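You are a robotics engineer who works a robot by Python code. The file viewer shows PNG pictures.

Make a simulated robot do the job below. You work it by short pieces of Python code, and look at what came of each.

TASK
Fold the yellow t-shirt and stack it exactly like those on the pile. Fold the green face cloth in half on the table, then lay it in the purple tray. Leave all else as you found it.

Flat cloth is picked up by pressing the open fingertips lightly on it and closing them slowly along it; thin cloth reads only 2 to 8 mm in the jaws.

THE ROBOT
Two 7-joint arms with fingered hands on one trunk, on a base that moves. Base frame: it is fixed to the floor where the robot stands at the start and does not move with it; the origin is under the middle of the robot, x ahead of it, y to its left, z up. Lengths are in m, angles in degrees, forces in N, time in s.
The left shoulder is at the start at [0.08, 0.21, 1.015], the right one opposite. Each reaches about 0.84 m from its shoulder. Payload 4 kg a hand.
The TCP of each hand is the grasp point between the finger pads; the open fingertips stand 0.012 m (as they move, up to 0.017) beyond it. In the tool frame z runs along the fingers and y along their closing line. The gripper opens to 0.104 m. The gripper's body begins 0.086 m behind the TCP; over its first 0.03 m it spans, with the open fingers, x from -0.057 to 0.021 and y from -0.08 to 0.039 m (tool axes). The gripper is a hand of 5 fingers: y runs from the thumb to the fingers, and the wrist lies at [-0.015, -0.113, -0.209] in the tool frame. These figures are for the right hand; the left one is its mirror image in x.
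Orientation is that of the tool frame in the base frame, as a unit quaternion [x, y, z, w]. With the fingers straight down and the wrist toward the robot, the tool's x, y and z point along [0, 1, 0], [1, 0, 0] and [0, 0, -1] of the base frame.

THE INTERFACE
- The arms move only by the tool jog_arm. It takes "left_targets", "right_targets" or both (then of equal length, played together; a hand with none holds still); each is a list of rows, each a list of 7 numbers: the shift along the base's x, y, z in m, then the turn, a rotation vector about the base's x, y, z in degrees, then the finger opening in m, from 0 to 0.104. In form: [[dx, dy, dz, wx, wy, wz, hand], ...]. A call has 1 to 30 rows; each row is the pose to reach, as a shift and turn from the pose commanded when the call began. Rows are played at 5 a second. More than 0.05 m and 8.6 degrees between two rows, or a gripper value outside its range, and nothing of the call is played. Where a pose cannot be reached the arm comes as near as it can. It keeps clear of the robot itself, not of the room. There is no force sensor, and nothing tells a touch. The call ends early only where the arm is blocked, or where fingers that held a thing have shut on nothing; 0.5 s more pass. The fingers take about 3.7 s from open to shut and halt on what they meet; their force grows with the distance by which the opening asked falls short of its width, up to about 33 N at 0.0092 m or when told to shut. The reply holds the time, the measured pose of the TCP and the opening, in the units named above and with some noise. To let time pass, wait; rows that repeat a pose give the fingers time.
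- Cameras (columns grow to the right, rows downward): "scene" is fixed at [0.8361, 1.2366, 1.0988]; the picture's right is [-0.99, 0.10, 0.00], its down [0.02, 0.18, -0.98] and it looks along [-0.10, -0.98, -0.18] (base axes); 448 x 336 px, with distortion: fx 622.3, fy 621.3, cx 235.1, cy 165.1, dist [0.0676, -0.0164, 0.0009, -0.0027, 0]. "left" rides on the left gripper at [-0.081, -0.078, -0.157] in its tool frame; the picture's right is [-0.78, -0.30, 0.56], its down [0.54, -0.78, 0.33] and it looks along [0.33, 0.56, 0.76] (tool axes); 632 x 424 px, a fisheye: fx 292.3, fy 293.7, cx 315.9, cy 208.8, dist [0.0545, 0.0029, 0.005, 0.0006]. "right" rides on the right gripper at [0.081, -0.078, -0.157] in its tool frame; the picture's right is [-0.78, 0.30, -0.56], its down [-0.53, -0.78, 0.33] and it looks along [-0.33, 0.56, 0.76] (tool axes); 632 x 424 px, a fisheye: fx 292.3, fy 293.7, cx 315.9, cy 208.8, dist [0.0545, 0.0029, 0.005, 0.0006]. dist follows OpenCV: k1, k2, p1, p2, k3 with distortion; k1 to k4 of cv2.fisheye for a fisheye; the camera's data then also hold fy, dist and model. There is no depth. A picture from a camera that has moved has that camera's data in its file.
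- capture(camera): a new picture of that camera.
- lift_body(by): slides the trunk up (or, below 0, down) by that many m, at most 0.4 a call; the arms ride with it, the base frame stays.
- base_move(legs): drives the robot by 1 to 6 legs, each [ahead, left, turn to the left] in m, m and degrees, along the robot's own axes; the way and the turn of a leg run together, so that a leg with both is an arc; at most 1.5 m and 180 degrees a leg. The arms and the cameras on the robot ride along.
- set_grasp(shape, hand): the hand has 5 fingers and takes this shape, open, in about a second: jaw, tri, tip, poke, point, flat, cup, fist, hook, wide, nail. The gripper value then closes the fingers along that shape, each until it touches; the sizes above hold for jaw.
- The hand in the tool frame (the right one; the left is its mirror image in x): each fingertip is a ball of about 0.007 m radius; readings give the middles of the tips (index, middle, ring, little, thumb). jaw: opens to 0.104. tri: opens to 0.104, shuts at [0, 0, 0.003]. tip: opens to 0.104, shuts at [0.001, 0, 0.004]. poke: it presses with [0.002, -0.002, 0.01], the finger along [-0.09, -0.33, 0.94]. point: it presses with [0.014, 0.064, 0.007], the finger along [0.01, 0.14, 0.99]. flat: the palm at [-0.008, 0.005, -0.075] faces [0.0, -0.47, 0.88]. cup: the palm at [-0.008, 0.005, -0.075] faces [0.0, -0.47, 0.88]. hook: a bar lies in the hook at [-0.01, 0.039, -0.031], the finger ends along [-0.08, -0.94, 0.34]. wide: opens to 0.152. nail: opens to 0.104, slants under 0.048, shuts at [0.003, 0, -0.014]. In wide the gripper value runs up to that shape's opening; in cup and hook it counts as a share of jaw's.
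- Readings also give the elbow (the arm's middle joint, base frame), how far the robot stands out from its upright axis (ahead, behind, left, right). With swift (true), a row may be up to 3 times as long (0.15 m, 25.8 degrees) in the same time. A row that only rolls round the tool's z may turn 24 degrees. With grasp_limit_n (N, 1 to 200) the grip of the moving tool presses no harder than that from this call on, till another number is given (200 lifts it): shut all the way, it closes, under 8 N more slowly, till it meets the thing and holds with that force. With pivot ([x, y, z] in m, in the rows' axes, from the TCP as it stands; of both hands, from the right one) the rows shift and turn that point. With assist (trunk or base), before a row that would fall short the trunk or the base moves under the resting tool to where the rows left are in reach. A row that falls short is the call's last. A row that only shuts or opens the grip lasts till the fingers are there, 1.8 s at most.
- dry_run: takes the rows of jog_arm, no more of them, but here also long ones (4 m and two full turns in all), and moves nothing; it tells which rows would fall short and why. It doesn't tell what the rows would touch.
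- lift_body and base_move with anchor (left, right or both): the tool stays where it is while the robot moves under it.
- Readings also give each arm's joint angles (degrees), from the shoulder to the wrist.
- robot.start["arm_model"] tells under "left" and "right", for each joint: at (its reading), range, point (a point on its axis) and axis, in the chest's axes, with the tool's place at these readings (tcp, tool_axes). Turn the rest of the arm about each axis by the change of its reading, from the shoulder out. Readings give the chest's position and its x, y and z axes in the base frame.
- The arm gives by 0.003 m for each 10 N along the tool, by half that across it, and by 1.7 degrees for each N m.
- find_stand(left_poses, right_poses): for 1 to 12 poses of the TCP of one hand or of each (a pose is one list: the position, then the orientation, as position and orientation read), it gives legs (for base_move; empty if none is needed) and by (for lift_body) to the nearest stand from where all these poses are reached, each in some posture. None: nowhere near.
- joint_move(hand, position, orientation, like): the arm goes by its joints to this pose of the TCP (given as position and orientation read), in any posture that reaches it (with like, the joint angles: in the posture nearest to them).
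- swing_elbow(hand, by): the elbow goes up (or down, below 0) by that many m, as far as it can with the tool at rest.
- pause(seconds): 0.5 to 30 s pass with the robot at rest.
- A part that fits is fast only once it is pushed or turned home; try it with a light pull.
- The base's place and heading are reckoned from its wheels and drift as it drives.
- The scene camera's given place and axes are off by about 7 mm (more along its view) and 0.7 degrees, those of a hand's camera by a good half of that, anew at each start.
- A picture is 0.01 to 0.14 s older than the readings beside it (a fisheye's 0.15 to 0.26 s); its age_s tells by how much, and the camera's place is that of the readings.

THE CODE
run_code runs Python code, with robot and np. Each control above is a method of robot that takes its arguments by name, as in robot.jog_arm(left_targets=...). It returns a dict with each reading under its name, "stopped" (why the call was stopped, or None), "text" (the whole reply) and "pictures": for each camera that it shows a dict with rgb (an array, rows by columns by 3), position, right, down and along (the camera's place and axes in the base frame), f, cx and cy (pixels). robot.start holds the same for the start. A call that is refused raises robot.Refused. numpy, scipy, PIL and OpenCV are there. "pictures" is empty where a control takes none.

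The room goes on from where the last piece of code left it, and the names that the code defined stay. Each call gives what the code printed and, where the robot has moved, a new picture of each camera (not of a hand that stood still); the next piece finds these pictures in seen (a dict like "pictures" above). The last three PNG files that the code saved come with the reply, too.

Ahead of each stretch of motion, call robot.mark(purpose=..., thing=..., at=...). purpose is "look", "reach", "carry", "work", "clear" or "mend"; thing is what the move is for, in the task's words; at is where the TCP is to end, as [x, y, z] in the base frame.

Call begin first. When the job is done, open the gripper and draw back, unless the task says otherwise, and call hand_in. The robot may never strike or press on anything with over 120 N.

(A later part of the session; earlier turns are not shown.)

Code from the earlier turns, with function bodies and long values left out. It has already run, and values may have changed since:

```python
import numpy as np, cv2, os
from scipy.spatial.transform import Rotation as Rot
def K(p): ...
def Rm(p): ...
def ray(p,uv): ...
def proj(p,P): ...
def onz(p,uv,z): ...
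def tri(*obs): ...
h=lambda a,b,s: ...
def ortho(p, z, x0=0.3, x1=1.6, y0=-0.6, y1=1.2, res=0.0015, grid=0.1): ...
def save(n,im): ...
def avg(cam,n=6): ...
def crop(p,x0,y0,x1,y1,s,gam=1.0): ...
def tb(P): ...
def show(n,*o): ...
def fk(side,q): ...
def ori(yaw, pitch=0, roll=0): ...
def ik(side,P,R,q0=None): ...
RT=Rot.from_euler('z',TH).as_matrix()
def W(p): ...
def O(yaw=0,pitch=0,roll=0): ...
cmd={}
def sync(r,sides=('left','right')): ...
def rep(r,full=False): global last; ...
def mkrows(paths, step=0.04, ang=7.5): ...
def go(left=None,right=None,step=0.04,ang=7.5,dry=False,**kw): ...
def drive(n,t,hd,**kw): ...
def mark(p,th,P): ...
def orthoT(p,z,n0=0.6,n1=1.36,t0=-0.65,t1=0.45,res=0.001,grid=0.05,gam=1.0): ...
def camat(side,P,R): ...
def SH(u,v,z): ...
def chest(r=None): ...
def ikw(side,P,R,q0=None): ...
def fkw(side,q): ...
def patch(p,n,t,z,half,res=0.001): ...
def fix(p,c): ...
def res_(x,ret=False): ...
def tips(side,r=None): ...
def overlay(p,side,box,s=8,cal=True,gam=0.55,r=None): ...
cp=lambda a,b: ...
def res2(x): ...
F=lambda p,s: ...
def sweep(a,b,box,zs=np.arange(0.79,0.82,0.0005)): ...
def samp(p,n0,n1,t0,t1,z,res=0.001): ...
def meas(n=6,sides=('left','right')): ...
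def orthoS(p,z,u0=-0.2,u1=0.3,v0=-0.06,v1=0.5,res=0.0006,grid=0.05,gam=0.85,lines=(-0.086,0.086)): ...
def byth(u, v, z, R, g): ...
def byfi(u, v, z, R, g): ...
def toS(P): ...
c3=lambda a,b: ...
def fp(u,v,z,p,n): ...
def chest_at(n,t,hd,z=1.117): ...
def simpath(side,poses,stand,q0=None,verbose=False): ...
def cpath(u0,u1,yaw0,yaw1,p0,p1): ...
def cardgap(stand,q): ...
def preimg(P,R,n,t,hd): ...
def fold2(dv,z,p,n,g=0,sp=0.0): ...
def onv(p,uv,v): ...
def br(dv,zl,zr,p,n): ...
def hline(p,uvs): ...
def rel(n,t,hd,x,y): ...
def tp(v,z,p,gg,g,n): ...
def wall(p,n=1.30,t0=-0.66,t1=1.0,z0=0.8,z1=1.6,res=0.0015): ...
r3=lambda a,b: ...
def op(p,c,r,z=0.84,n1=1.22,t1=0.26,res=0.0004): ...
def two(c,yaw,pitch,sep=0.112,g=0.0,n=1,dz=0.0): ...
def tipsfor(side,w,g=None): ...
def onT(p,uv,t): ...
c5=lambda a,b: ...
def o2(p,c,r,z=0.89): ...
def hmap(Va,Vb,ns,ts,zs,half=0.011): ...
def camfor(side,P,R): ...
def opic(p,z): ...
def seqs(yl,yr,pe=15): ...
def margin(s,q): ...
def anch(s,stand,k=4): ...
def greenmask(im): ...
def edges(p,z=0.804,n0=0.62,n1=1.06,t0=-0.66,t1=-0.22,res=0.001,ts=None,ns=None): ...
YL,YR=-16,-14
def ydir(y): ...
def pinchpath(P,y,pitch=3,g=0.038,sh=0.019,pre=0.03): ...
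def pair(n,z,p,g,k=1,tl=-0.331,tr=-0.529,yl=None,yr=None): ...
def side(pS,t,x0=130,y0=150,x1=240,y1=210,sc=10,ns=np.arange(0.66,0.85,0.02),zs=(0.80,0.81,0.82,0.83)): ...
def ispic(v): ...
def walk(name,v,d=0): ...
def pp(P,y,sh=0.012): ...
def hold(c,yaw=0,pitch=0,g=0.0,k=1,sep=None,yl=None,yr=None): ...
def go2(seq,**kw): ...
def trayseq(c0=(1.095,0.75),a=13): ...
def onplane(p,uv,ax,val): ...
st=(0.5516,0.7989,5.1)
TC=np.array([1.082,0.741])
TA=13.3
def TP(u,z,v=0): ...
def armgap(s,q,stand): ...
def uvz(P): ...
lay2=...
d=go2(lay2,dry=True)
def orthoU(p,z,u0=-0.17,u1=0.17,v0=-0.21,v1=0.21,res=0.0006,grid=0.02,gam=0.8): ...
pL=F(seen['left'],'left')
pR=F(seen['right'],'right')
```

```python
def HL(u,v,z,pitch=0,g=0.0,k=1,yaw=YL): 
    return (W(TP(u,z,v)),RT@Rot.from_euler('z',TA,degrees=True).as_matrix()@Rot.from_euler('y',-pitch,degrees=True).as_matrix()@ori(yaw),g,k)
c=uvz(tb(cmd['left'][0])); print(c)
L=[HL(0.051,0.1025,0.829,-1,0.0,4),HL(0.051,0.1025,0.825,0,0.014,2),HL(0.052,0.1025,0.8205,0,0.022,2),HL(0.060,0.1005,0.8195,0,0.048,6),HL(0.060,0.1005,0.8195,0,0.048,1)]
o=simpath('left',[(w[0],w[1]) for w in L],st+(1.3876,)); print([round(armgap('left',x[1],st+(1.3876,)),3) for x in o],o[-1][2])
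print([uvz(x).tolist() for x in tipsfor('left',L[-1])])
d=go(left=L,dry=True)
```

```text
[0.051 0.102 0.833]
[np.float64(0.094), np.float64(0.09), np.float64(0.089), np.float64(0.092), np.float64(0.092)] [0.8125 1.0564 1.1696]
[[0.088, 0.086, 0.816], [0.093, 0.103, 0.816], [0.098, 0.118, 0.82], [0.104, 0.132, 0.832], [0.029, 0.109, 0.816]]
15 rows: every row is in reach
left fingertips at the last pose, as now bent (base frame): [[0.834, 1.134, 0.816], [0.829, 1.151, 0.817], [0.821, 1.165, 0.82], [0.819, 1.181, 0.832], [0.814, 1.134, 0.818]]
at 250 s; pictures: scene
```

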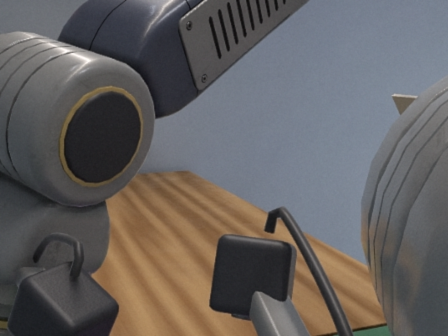

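```python
L=[HL(0.051,0.1025,0.829,-3,0.0,2),HL(0.051,0.1025,0.8255,-2.5,0.014,2),HL(0.052,0.1025,0.8215,-2,0.022,2),HL(0.060,0.1005,0.820,-2,0.048,6),HL(0.060,0.1005,0.820,-2,0.048,1)]
mark('work','green face cloth',L[-1][0])
r=go(left=[HL(0.051,0.1025,0.831,-11,0.0,2)])
gp=armgap('left',np.array(r['left_joint angles']),st+(r['chest position'][2],)); print(gp)
if gp>0.105:
    r=go(left=L); print(armgap('left',np.array(r['left_joint angles']),st+(r['chest position'][2],)),[uvz(x).tolist() for x in tb(tips('left'))])
    m=meas(2)
    save('a',np.hstack([orthoU(m['left'],0.811),orthoU(m['right'],0.811)]))
    save('b',np.hstack([crop(m['left'],230,150,450,390,3,0.7),crop(m['right'],0,70,220,310,3,0.7)]))
```

```text
t 250.5 stopped None
  left [1.1062 0.8514 0.8318] cmd [1.1081 0.8525 0.831 ] w 0.0078 elbow [0.8411 1.0664 1.201 ] [2.2, 51.2, -92.2, 39.8, 41.6, -38.8, 53.8]
  right [1.1567 0.6526 0.8328] cmd [1.1572 0.6534 0.833 ] w 0.0087 elbow [0.8952 0.5466 1.224 ] [12.3, 56.5, -92.8, 24.2, 63.3, -47.6, 28.8]
0.13072214758424544
t 253.6 stopped None
  left [1.1155 0.8515 0.8213] cmd [1.1173 0.8526 0.82  ] w 0.0502 elbow [0.832  1.0639 1.19  ] [1.8, 48.4, -94.3, 40.4, 23.0, -35.4, 69.3]
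  right [1.1568 0.6525 0.8326] cmd [1.1572 0.6534 0.833 ] w 0.0087 elbow [0.8952 0.5466 1.224 ] [12.3, 56.5, -92.8, 24.2, 63.3, -47.5, 28.9]
0.10782007483723181 [[0.086, 0.085, 0.816], [0.091, 0.102, 0.816], [0.095, 0.119, 0.82], [0.102, 0.132, 0.832], [0.025, 0.109, 0.82]]
left dev mm [-1.7 -1.1  1.3] sd [0. 0. 0.] rot [-0.23  0.08  0.01]
right dev mm [-0.3 -0.9 -0.1] sd [0. 0. 0.] rot [-0.02  0.06 -0.01]
at 254 s; pictures: scene, left, a.png, b.png
```

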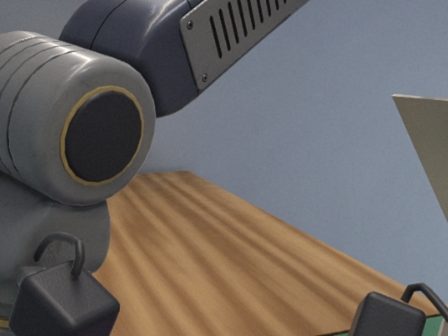

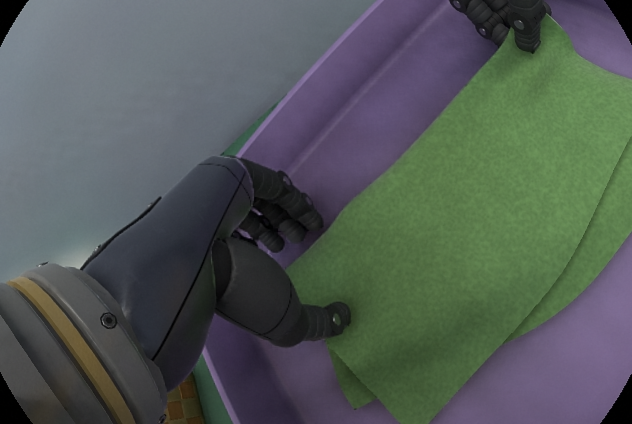

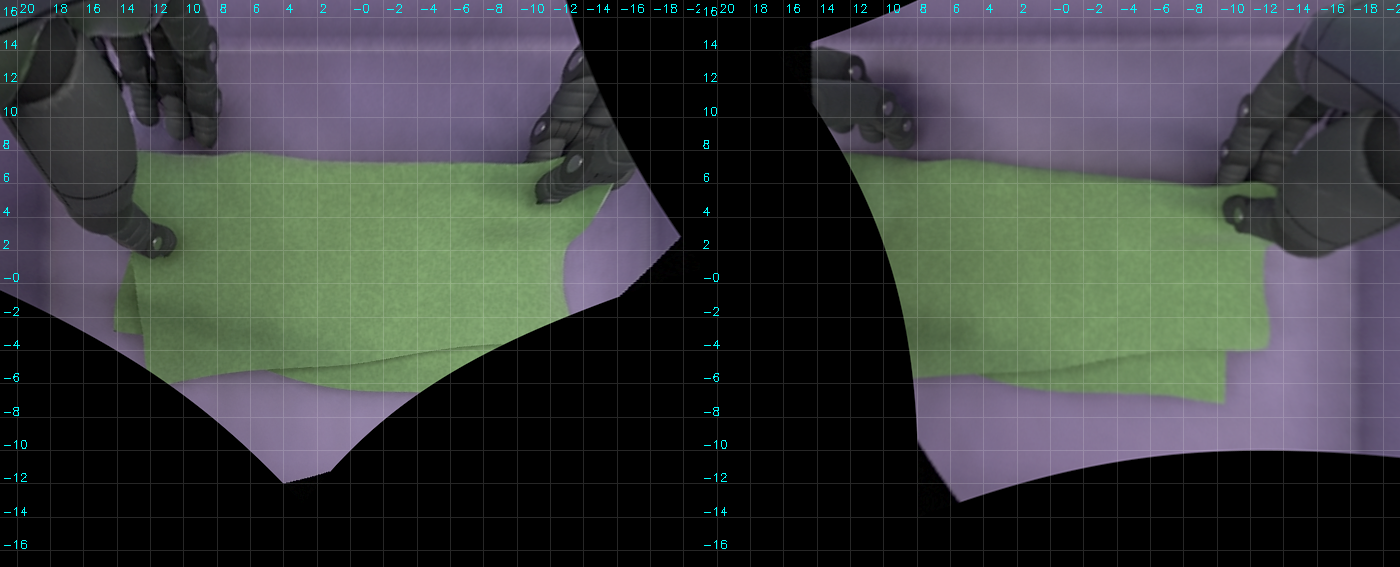

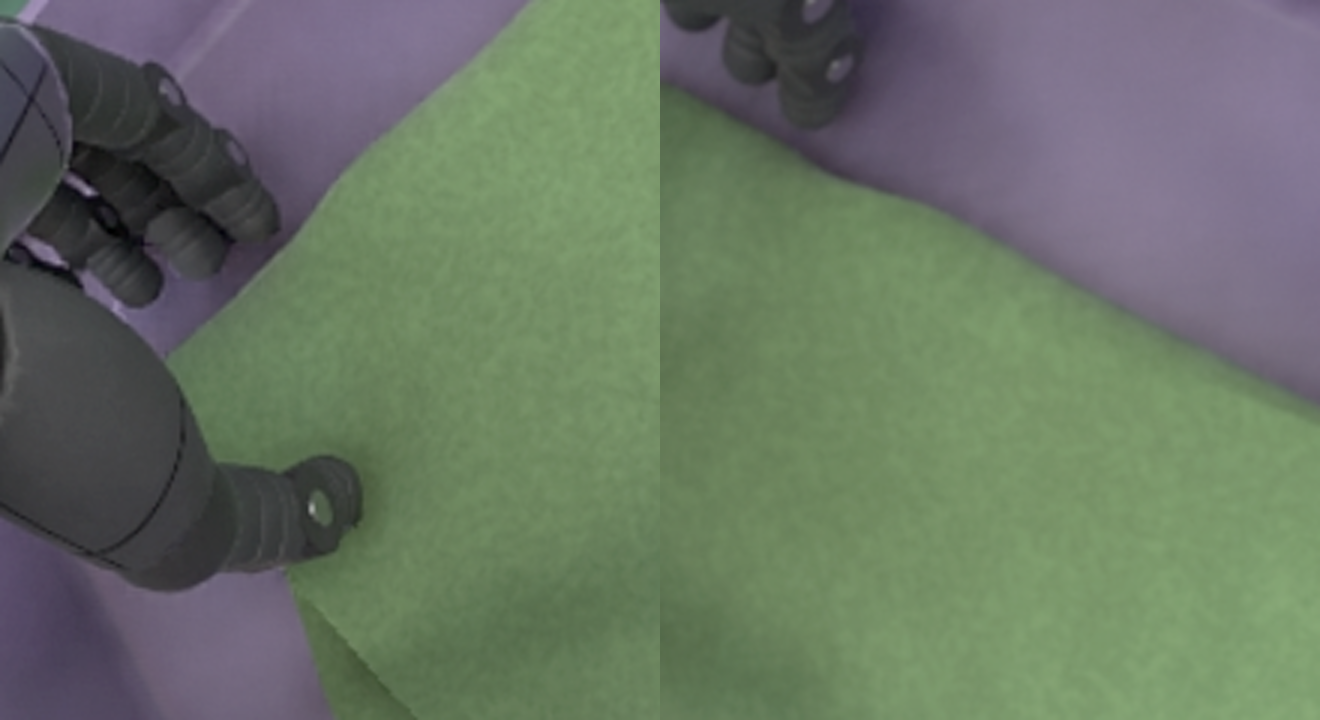

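```python
def HR(u,v,z,pitch=0,g=0.0,k=1,yaw=YR): return HL(u,v,z,pitch,g,k,yaw)
print(uvz(tb(cmd['right'][0])))
R_=[HR(0.069,-0.104,0.829,-3,0.0,4),HR(0.069,-0.104,0.8255,-2,0.014,2),HR(0.066,-0.1035,0.8212,-1,0.022,2),HR(0.042,-0.099,0.8195,-1,0.056,8),HR(0.042,-0.099,0.8195,-1,0.056,1)]
L=[HL(0.06,0.102,0.85,-4,0.05,4),HL(0.058,0.106,0.868,-5,0.05,2),HL(0.056,0.11,0.884,-6,0.05,2),HL(0.05,0.12,0.91,-8,0.05,8),HL(0.05,0.12,0.91,-8,0.05,1)]
o=simpath('right',[(w[0],w[1]) for w in R_],st+(1.3876,)); print([round(armgap('right',x[1],st+(1.3876,)),3) for x in o],o[-1][2])
for w in R_[1:4]: print([uvz(x).tolist() for x in tipsfor('right',w)])
d=go(left=L,right=R_,dry=True)
if 'every row' in d['text']:
    mark('work','green face cloth',R_[-1][0])
    r=go(left=L,right=R_)
    for s in ('left','right'): print(s,armgap(s,np.array(r[s+'_joint angles']),st+(r['chest position'][2],)),[uvz(x).tolist() for x in tb(tips(s))])
    m=meas(2)
    save('a',np.hstack([orthoU(m['left'],0.811),orthoU(m['right'],0.811)]))
```

```text
[ 0.053 -0.102  0.833]
[np.float64(0.117), np.float64(0.112), np.float64(0.105), np.float64(0.088), np.float64(0.088)] [0.8288 0.4795 1.1769]
[[0.084, -0.102, 0.821], [0.08, -0.118, 0.821], [0.077, -0.134, 0.825], [0.076, -0.149, 0.837], [0.054, -0.1, 0.823]]
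[[0.085, -0.102, 0.817], [0.081, -0.119, 0.817], [0.078, -0.134, 0.821], [0.076, -0.149, 0.833], [0.048, -0.099, 0.819]]
[[0.077, -0.102, 0.815], [0.073, -0.118, 0.815], [0.07, -0.134, 0.819], [0.069, -0.149, 0.831], [0.007, -0.09, 0.817]]
17 rows: every row is in reach
left fingertips at the last pose, as now bent (base frame): [[0.835, 1.151, 0.903], [0.83, 1.167, 0.902], [0.827, 1.184, 0.905], [0.826, 1.2, 0.916], [0.77, 1.141, 0.912]]
right fingertips at the last pose, as now bent (base frame): [[0.915, 0.965, 0.815], [0.921, 0.949, 0.816], [0.921, 0.931, 0.819], [0.927, 0.917, 0.831], [0.901, 0.956, 0.818]]
t 258.2 stopped None
  left [1.1019 0.8685 0.9101] cmd [1.1031 0.8693 0.91  ] w 0.049 elbow [0.8385 1.1236 1.223 ] [15.4, 56.3, -95.8, 62.6, 35.6, -50.7, 59.9]
  right [1.144  0.6534 0.8204] cmd [1.1456 0.6543 0.8195] w 0.056 elbow [0.8454 0.4718 1.199 ] [33.1, 49.9, -106.8, 51.3, 20.7, -33.1, 70.7]
left 0.16364368535976964 [[0.077, 0.105, 0.903], [0.081, 0.122, 0.902], [0.088, 0.137, 0.905], [0.095, 0.152, 0.915], [0.017, 0.129, 0.912]]
right 0.10621563040430898 [[0.075, -0.102, 0.816], [0.07, -0.118, 0.816], [0.067, -0.135, 0.82], [0.066, -0.149, 0.832], [0.005, -0.09, 0.817]]
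left dev mm [-1.2 -0.8  0.2] sd [0. 0. 0.] rot [-0.26 -0.29  0.08]
right dev mm [-1.6 -0.8  1. ] sd [0. 0. 0.] rot [-0.05  0.22  0.05]
at 258 s; pictures: scene, right, left, a.png
```

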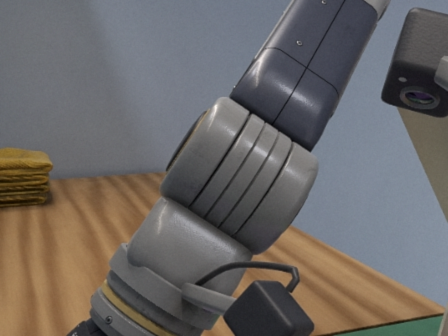

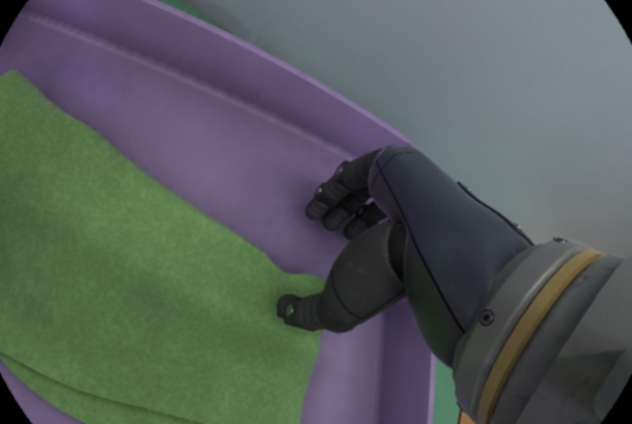

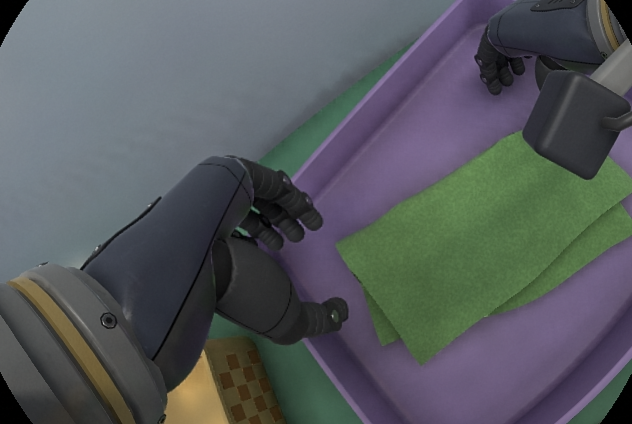

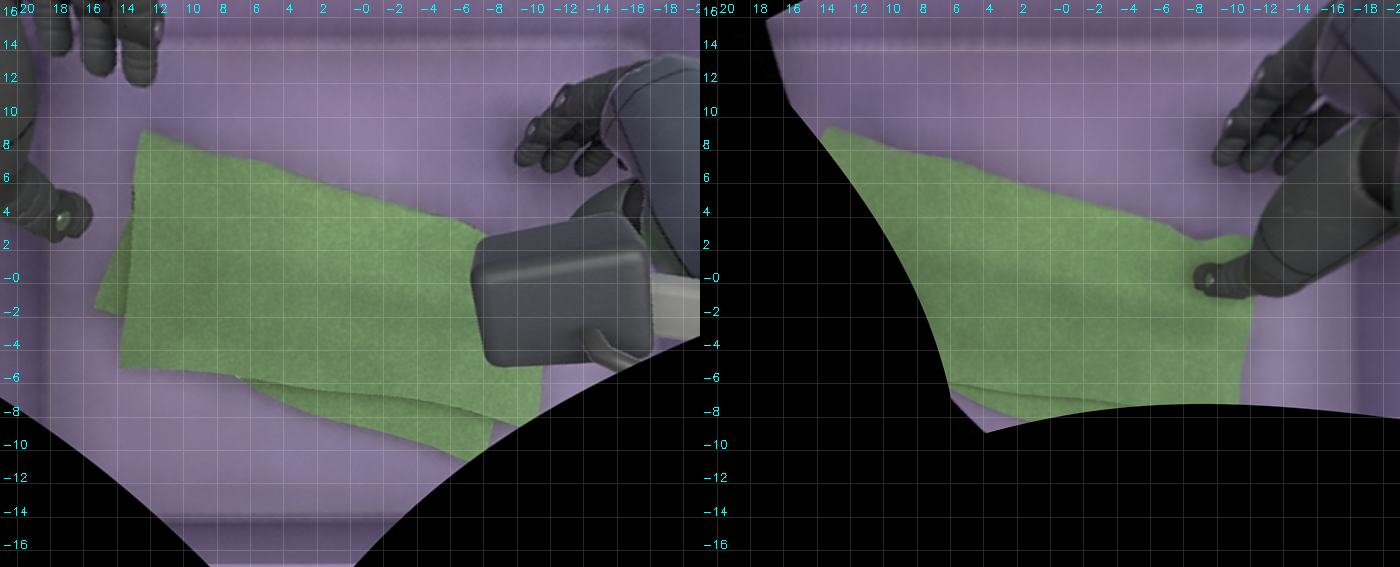

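```python
R_=[HR(0.079,-0.106,0.8195,0,0.028,7),HR(0.079,-0.106,0.84,-2,0.028,2),HR(0.03,-0.10,0.89,-14,0.012,4)]
L=[HL(0.04,0.12,0.908,-10,0.03,7),HL(0.035,0.12,0.905,-11,0.024,2),HL(0.02,0.12,0.90,-14,0.012,4)]
print([uvz(x).tolist() for x in tipsfor('right',R_[0])])
d=go(left=L,right=R_,dry=True)
if 'every row' in d['text']:
    mark('mend','green face cloth',R_[0][0])
    r=go(left=L,right=R_)
    for s in ('left','right'): print(s,armgap(s,np.array(r[s+'_joint angles']),st+(r['chest position'][2],)))
    m=meas(4)
    save('a',np.hstack([orthoU(m['left'],0.812),orthoU(m['right'],0.812)]))
```

```text
[[0.101, -0.105, 0.816], [0.097, -0.122, 0.816], [0.094, -0.138, 0.82], [0.092, -0.153, 0.832], [0.058, -0.101, 0.816]]
13 rows: every row is in reach
left fingertips at the last pose, as now bent (base frame): [[0.809, 1.136, 0.89], [0.805, 1.152, 0.888], [0.802, 1.169, 0.891], [0.803, 1.186, 0.901], [0.746, 1.127, 0.905]]
right fingertips at the last pose, as now bent (base frame): [[0.927, 0.964, 0.877], [0.932, 0.947, 0.878], [0.938, 0.932, 0.883], [0.946, 0.92, 0.895], [0.863, 0.939, 0.895]]
t 261.4 stopped None
  left [1.0728 0.8616 0.9007] cmd [1.0739 0.8624 0.9   ] w 0.0144 elbow [0.8357 1.1245 1.22  ] [15.8, 55.4, -96.0, 63.6, 41.2, -53.0, 57.5]
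  right [1.1331 0.6493 0.8903] cmd [1.1342 0.6506 0.89  ] w 0.0101 elbow [0.8743 0.4568 1.249 ] [33.0, 61.3, -105.5, 60.1, 47.0, -50.1, 53.4]
left 0.1575801841156883
right 0.17573162722298497
left dev mm [-1.2 -0.8  0.8] sd [0. 0. 0.] rot [-0.07 -0.3   0.09]
right dev mm [-1.  -1.2  0.5] sd [0. 0. 0.] rot [-0.24 -0.07  0.06]
at 261 s; pictures: scene, right, left, a.png
```

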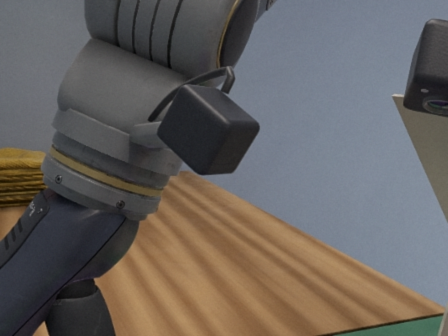

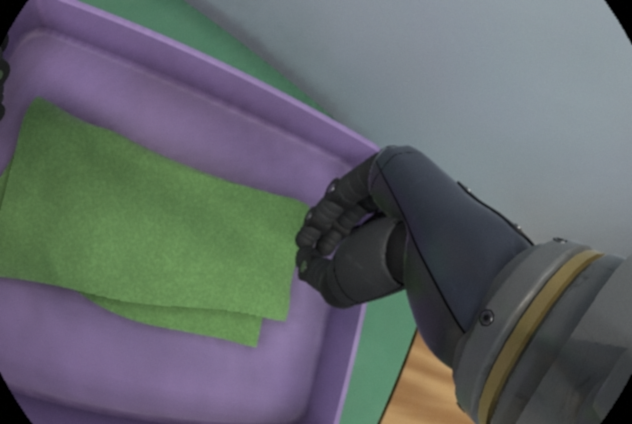

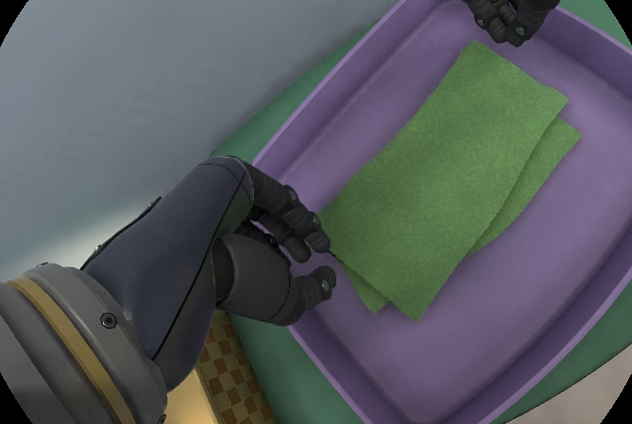

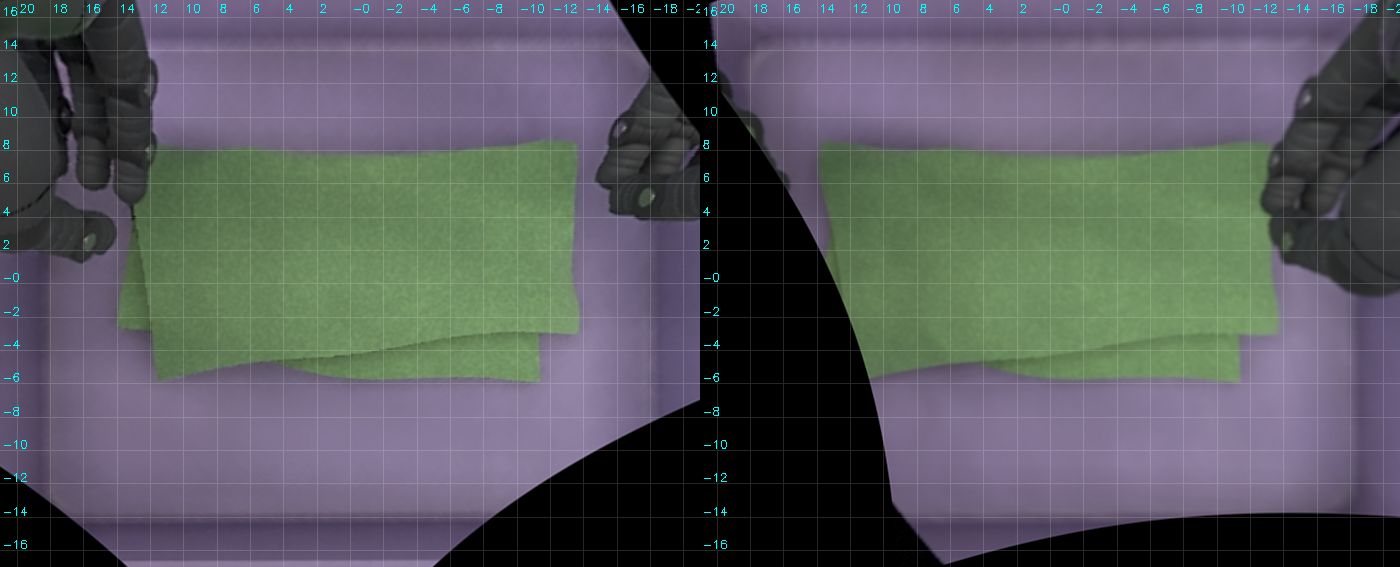

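```python
def byindex(side,u,v,z,pitch,yaw,roll,g=0.012,k=1):
    R=RT@Rot.from_euler('z',TA,degrees=True).as_matrix()@Rot.from_euler('x',roll,degrees=True).as_matrix()@Rot.from_euler('y',-pitch,degrees=True).as_matrix()@ori(yaw)
    s=1 if side=='right' else -1
    return (W(TP(u,z,v))-R@np.array([0.006*s,g/2+0.007,0.004]),R,g,k)
dv=np.array([0.0008,0.0010])  # the arm's small standing offset, in (u,v)
def L_(du,dv_,z,k): return byindex('left',-0.049+du+0.0012,0.103+dv_+0.0005,z,-20,-9,3,k=k)
def R2(du,dv_,z,k): return byindex('right',-0.0525+du+0.0012,-0.105+dv_+0.0007,z,-20,-14,0,k=k)
L=[L_(0,0,0.845,4),L_(0,0,0.822,2),L_(0,0,0.812,3),L_(0.002,0.011,0.812,5),L_(0.002,0.011,0.812,1)]
R_=[R2(0,0,0.845,4),R2(0,0,0.822,2),R2(0,0,0.812,3),R2(0.002,-0.011,0.812,5),R2(0.002,-0.011,0.812,1)]
for s,p in (('left',L),('right',R_)):
    print([uvz(x).tolist() for x in tipsfor(s,p[2])])
    o=simpath(s,[(w[0],w[1]) for w in p],st+(1.3876,)); print([round(float(armgap(s,x[1],st+(1.3876,))),3) for x in o],o[-1][2])
d=go(left=L,right=R_,dry=True)
```

```text
[[-0.048, 0.104, 0.812], [-0.045, 0.12, 0.812], [-0.041, 0.136, 0.815], [-0.032, 0.15, 0.826], [-0.072, 0.113, 0.822]]
[0.102, 0.09, 0.086, 0.087, 0.087] [0.8194 1.0887 1.1854]
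[[-0.051, -0.104, 0.812], [-0.055, -0.121, 0.813], [-0.057, -0.137, 0.818], [-0.054, -0.152, 0.83], [-0.077, -0.104, 0.822]]
[0.13, 0.117, 0.112, 0.114, 0.114] [0.8382 0.4339 1.2194]
15 rows: every row is in reach
left fingertips at the last pose, as now bent (base frame): [[0.723, 1.096, 0.814], [0.719, 1.113, 0.813], [0.713, 1.128, 0.816], [0.712, 1.145, 0.827], [0.704, 1.094, 0.823]]
right fingertips at the last pose, as now bent (base frame): [[0.835, 0.896, 0.812], [0.841, 0.88, 0.813], [0.848, 0.866, 0.818], [0.857, 0.853, 0.83], [0.818, 0.885, 0.821]]
at 261 s; pictures: scene
```

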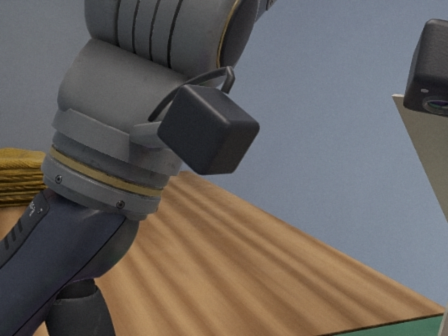

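```python
def L_(du,dv_,z,k): return byindex('left',-0.049+du+0.0012,0.103+dv_+0.0005,z,-26,-10,5,k=k)
def R2(du,dv_,z,k): return byindex('right',-0.0525+du+0.0012,-0.105+dv_+0.0007,z,-21,-15,0,k=k)
L=[L_(0,0,0.845,4),L_(0,0,0.822,2),L_(0,0,0.812,3),L_(0.002,0.011,0.812,5),L_(0.002,0.011,0.812,1),L_(0.002,0.011,0.83,2),L_(0.02,0.011,0.88,2)]
R_=[R2(0,0,0.845,4),R2(0,0,0.822,2),R2(0,0,0.812,3),R2(0.002,-0.011,0.812,5),R2(0.002,-0.011,0.812,1),R2(0.002,-0.011,0.83,2),R2(0.02,-0.011,0.88,2)]
print([uvz(x).tolist() for x in tipsfor('left',L[2])])
o=simpath('left',[(w[0],w[1]) for w in L],st+(1.3876,)); print([round(float(armgap('left',x[1],st+(1.3876,))),3) for x in o])
d=go(left=L,right=R_,dry=True)
if 'every row' in d['text']:
    mark('mend','green face cloth',R_[3][0])
    r=go(left=L,right=R_)
    m=meas(4)
    save('a',np.hstack([orthoU(m['left'],0.812),orthoU(m['right'],0.812)]))
```

```text
[[-0.048, 0.104, 0.812], [-0.045, 0.12, 0.812], [-0.04, 0.136, 0.815], [-0.031, 0.149, 0.825], [-0.07, 0.113, 0.825]]
[0.12, 0.108, 0.103, 0.105, 0.105, 0.113, 0.15]
19 rows: every row is in reach
left fingertips at the last pose, as now bent (base frame): [[0.739, 1.106, 0.882], [0.734, 1.122, 0.881], [0.729, 1.137, 0.884], [0.73, 1.155, 0.894], [0.72, 1.104, 0.893]]
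right fingertips at the last pose, as now bent (base frame): [[0.851, 0.905, 0.88], [0.856, 0.889, 0.881], [0.863, 0.875, 0.886], [0.872, 0.862, 0.899], [0.834, 0.895, 0.89]]
t 266.5 stopped None
  left [1.0172 0.8497 0.8901] cmd [1.0183 0.8512 0.8894] w 0.011 elbow [0.842  1.1006 1.216 ] [10.2, 54.7, -93.5, 61.3, 49.3, -65.9, 60.0]
  right [1.0661 0.6151 0.888 ] cmd [1.0672 0.6165 0.8888] w 0.0137 elbow [0.8482 0.4187 1.254 ] [43.0, 61.9, -111.1, 71.5, 48.6, -56.2, 54.1]
left dev mm [-1.5 -1.7  0.7] sd [0. 0. 0.] rot [-0.26 -0.02 -0.26]
right dev mm [-1.2 -1.2 -0.7] sd [0. 0. 0.] rot [ 0.22  0.07 -0.18]
at 266 s; pictures: scene, right, left, a.png
```

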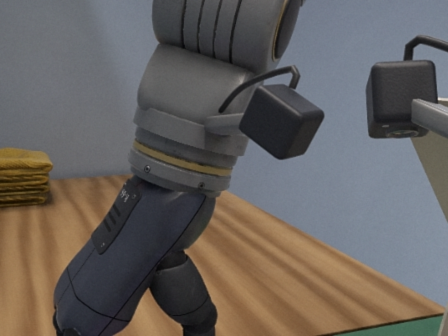

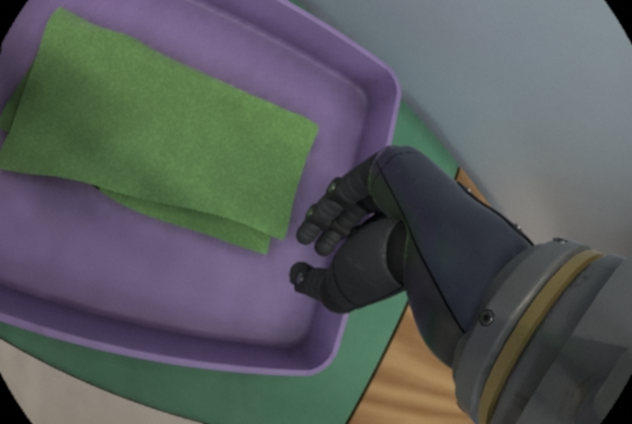

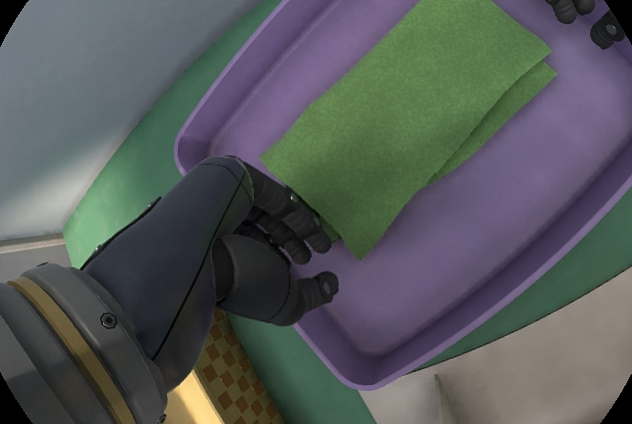

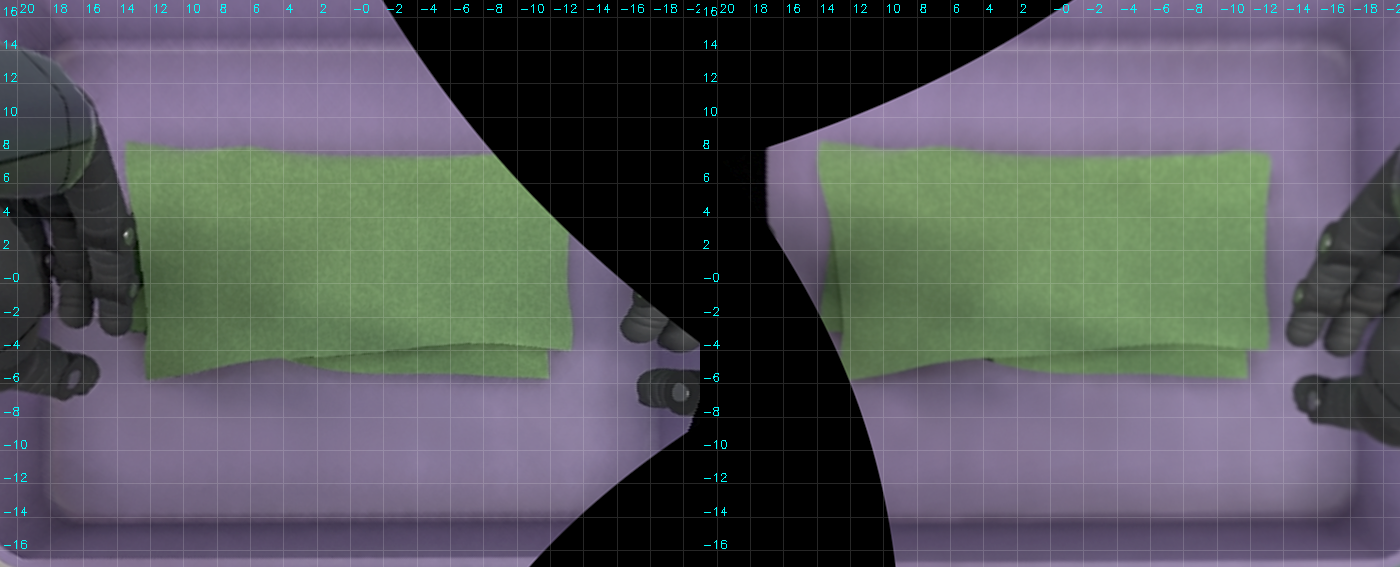

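```python
L=[HL(-0.04,0.13,1.02,-18,0.055,7,-12),HL(-0.07,0.15,1.19,-4,0.104,9,-14)]
R_=[HL(-0.04,-0.125,1.02,-16,0.055,7,-13),HL(-0.07,-0.14,1.19,-4,0.104,9,-10)]
d=go(left=L,right=R_,dry=True)
for s,p in (('left',L),('right',R_)):
    o=simpath(s,[(w[0],w[1]) for w in p],st+(1.3876,)); print([round(float(armgap(s,x[1],st+(1.3876,))),3) for x in o])
if 'every row' in d['text']:
    mark('clear','green face cloth',R_[-1][0])
    r=go(left=L,right=R_)
    m=meas(4); pS=F(avg('scene',6),'scene')
    save('a',np.hstack([orthoU(m['left'],0.812,-0.2,0.2,-0.24,0.24,0.0008),orthoU(m['right'],0.812,-0.2,0.2,-0.24,0.24,0.0008)]))
    s0=robot.start['pictures']['scene']['rgb']
    save('s',np.hstack([s0,pS['rgb']]))
    save('c',np.hstack([crop({'rgb':s0},0,130,90,220,6,0.7),crop(pS,0,130,90,220,6,0.7)]))
```

```text
16 rows: every row is in reach
left fingertips at the last pose, as now bent (base frame): [[0.699, 1.113, 1.185], [0.694, 1.129, 1.185], [0.69, 1.145, 1.189], [0.688, 1.161, 1.201], [0.671, 1.111, 1.188]]
right fingertips at the last pose, as now bent (base frame): [[0.84, 0.874, 1.185], [0.846, 0.858, 1.185], [0.853, 0.844, 1.189], [0.86, 0.83, 1.201], [0.817, 0.859, 1.188]]
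[0.162, 0.189]
[0.217, 0.243]
t 270.2 stopped None
  left [0.9783 0.8695 1.1909] cmd [0.9794 0.8709 1.19  ] w 0.1037 elbow [0.8562 1.1789 1.328 ] [24.5, 79.1, -78.1, 113.7, 51.5, -97.3, 75.1]
  right [1.0458 0.5874 1.1892] cmd [1.0461 0.5887 1.19  ] w 0.1034 elbow [0.7715 0.3238 1.392 ] [67.3, 90.8, -86.4, 113.3, 66.1, -71.5, 51.4]
left dev mm [-1.1 -1.3  1. ] sd [0. 0. 0.] rot [ 0.05  0.02 -0.24]
right dev mm [-0.3 -1.3 -0.8] sd [0. 0. 0.] rot [ 0.01 -0.25 -0.05]
at 270 s; pictures: scene, right, left, a.png, s.png, c.png
```

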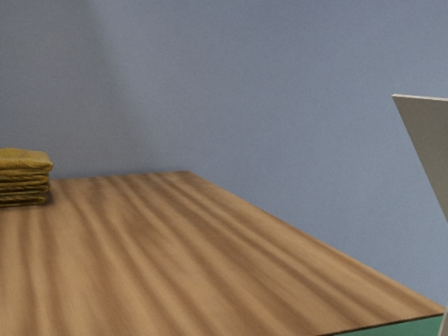

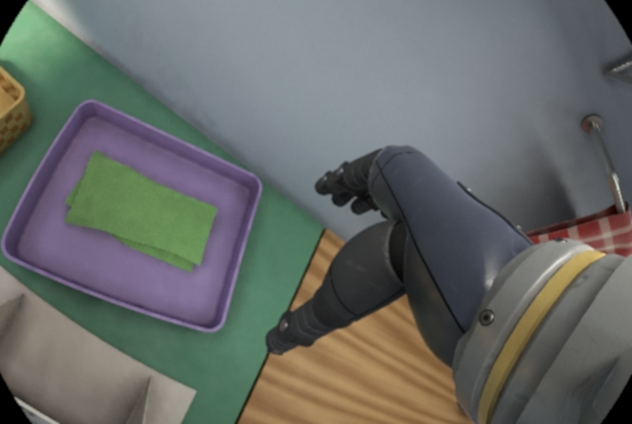

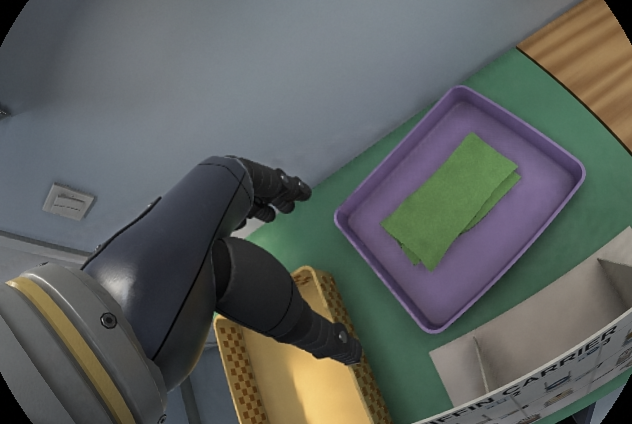

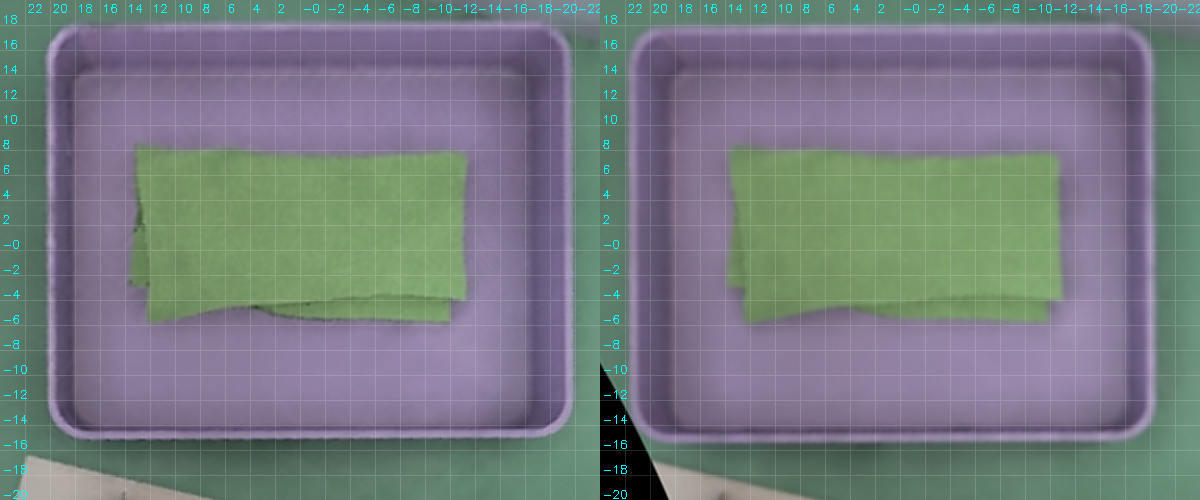

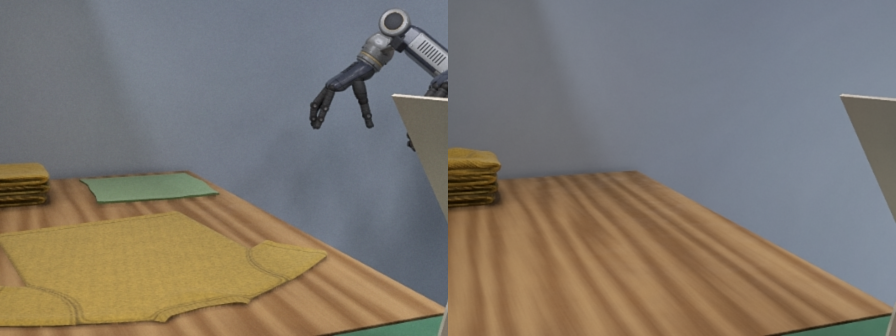

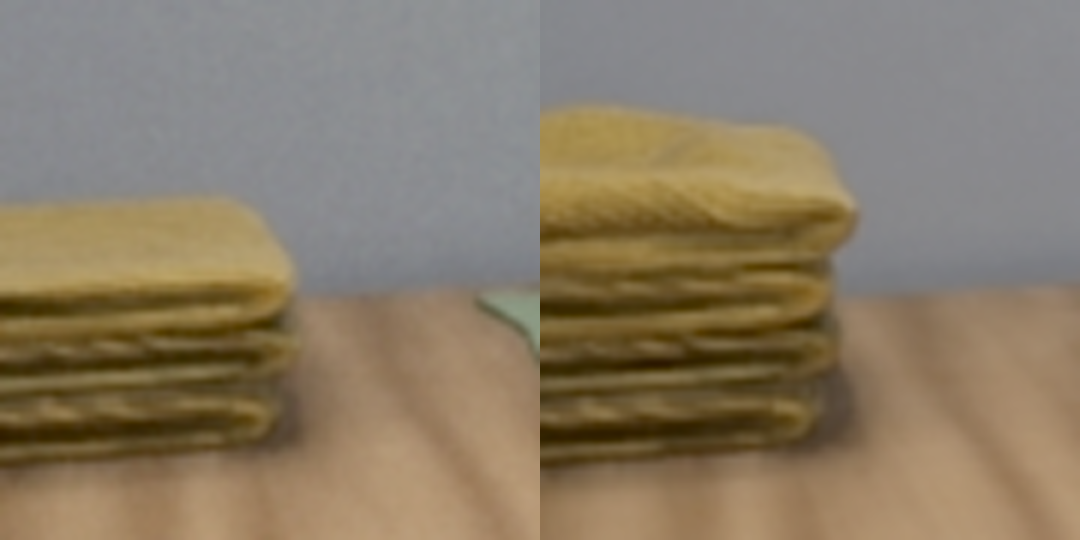

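Request:
hand_in()

```text
Handed in.
```

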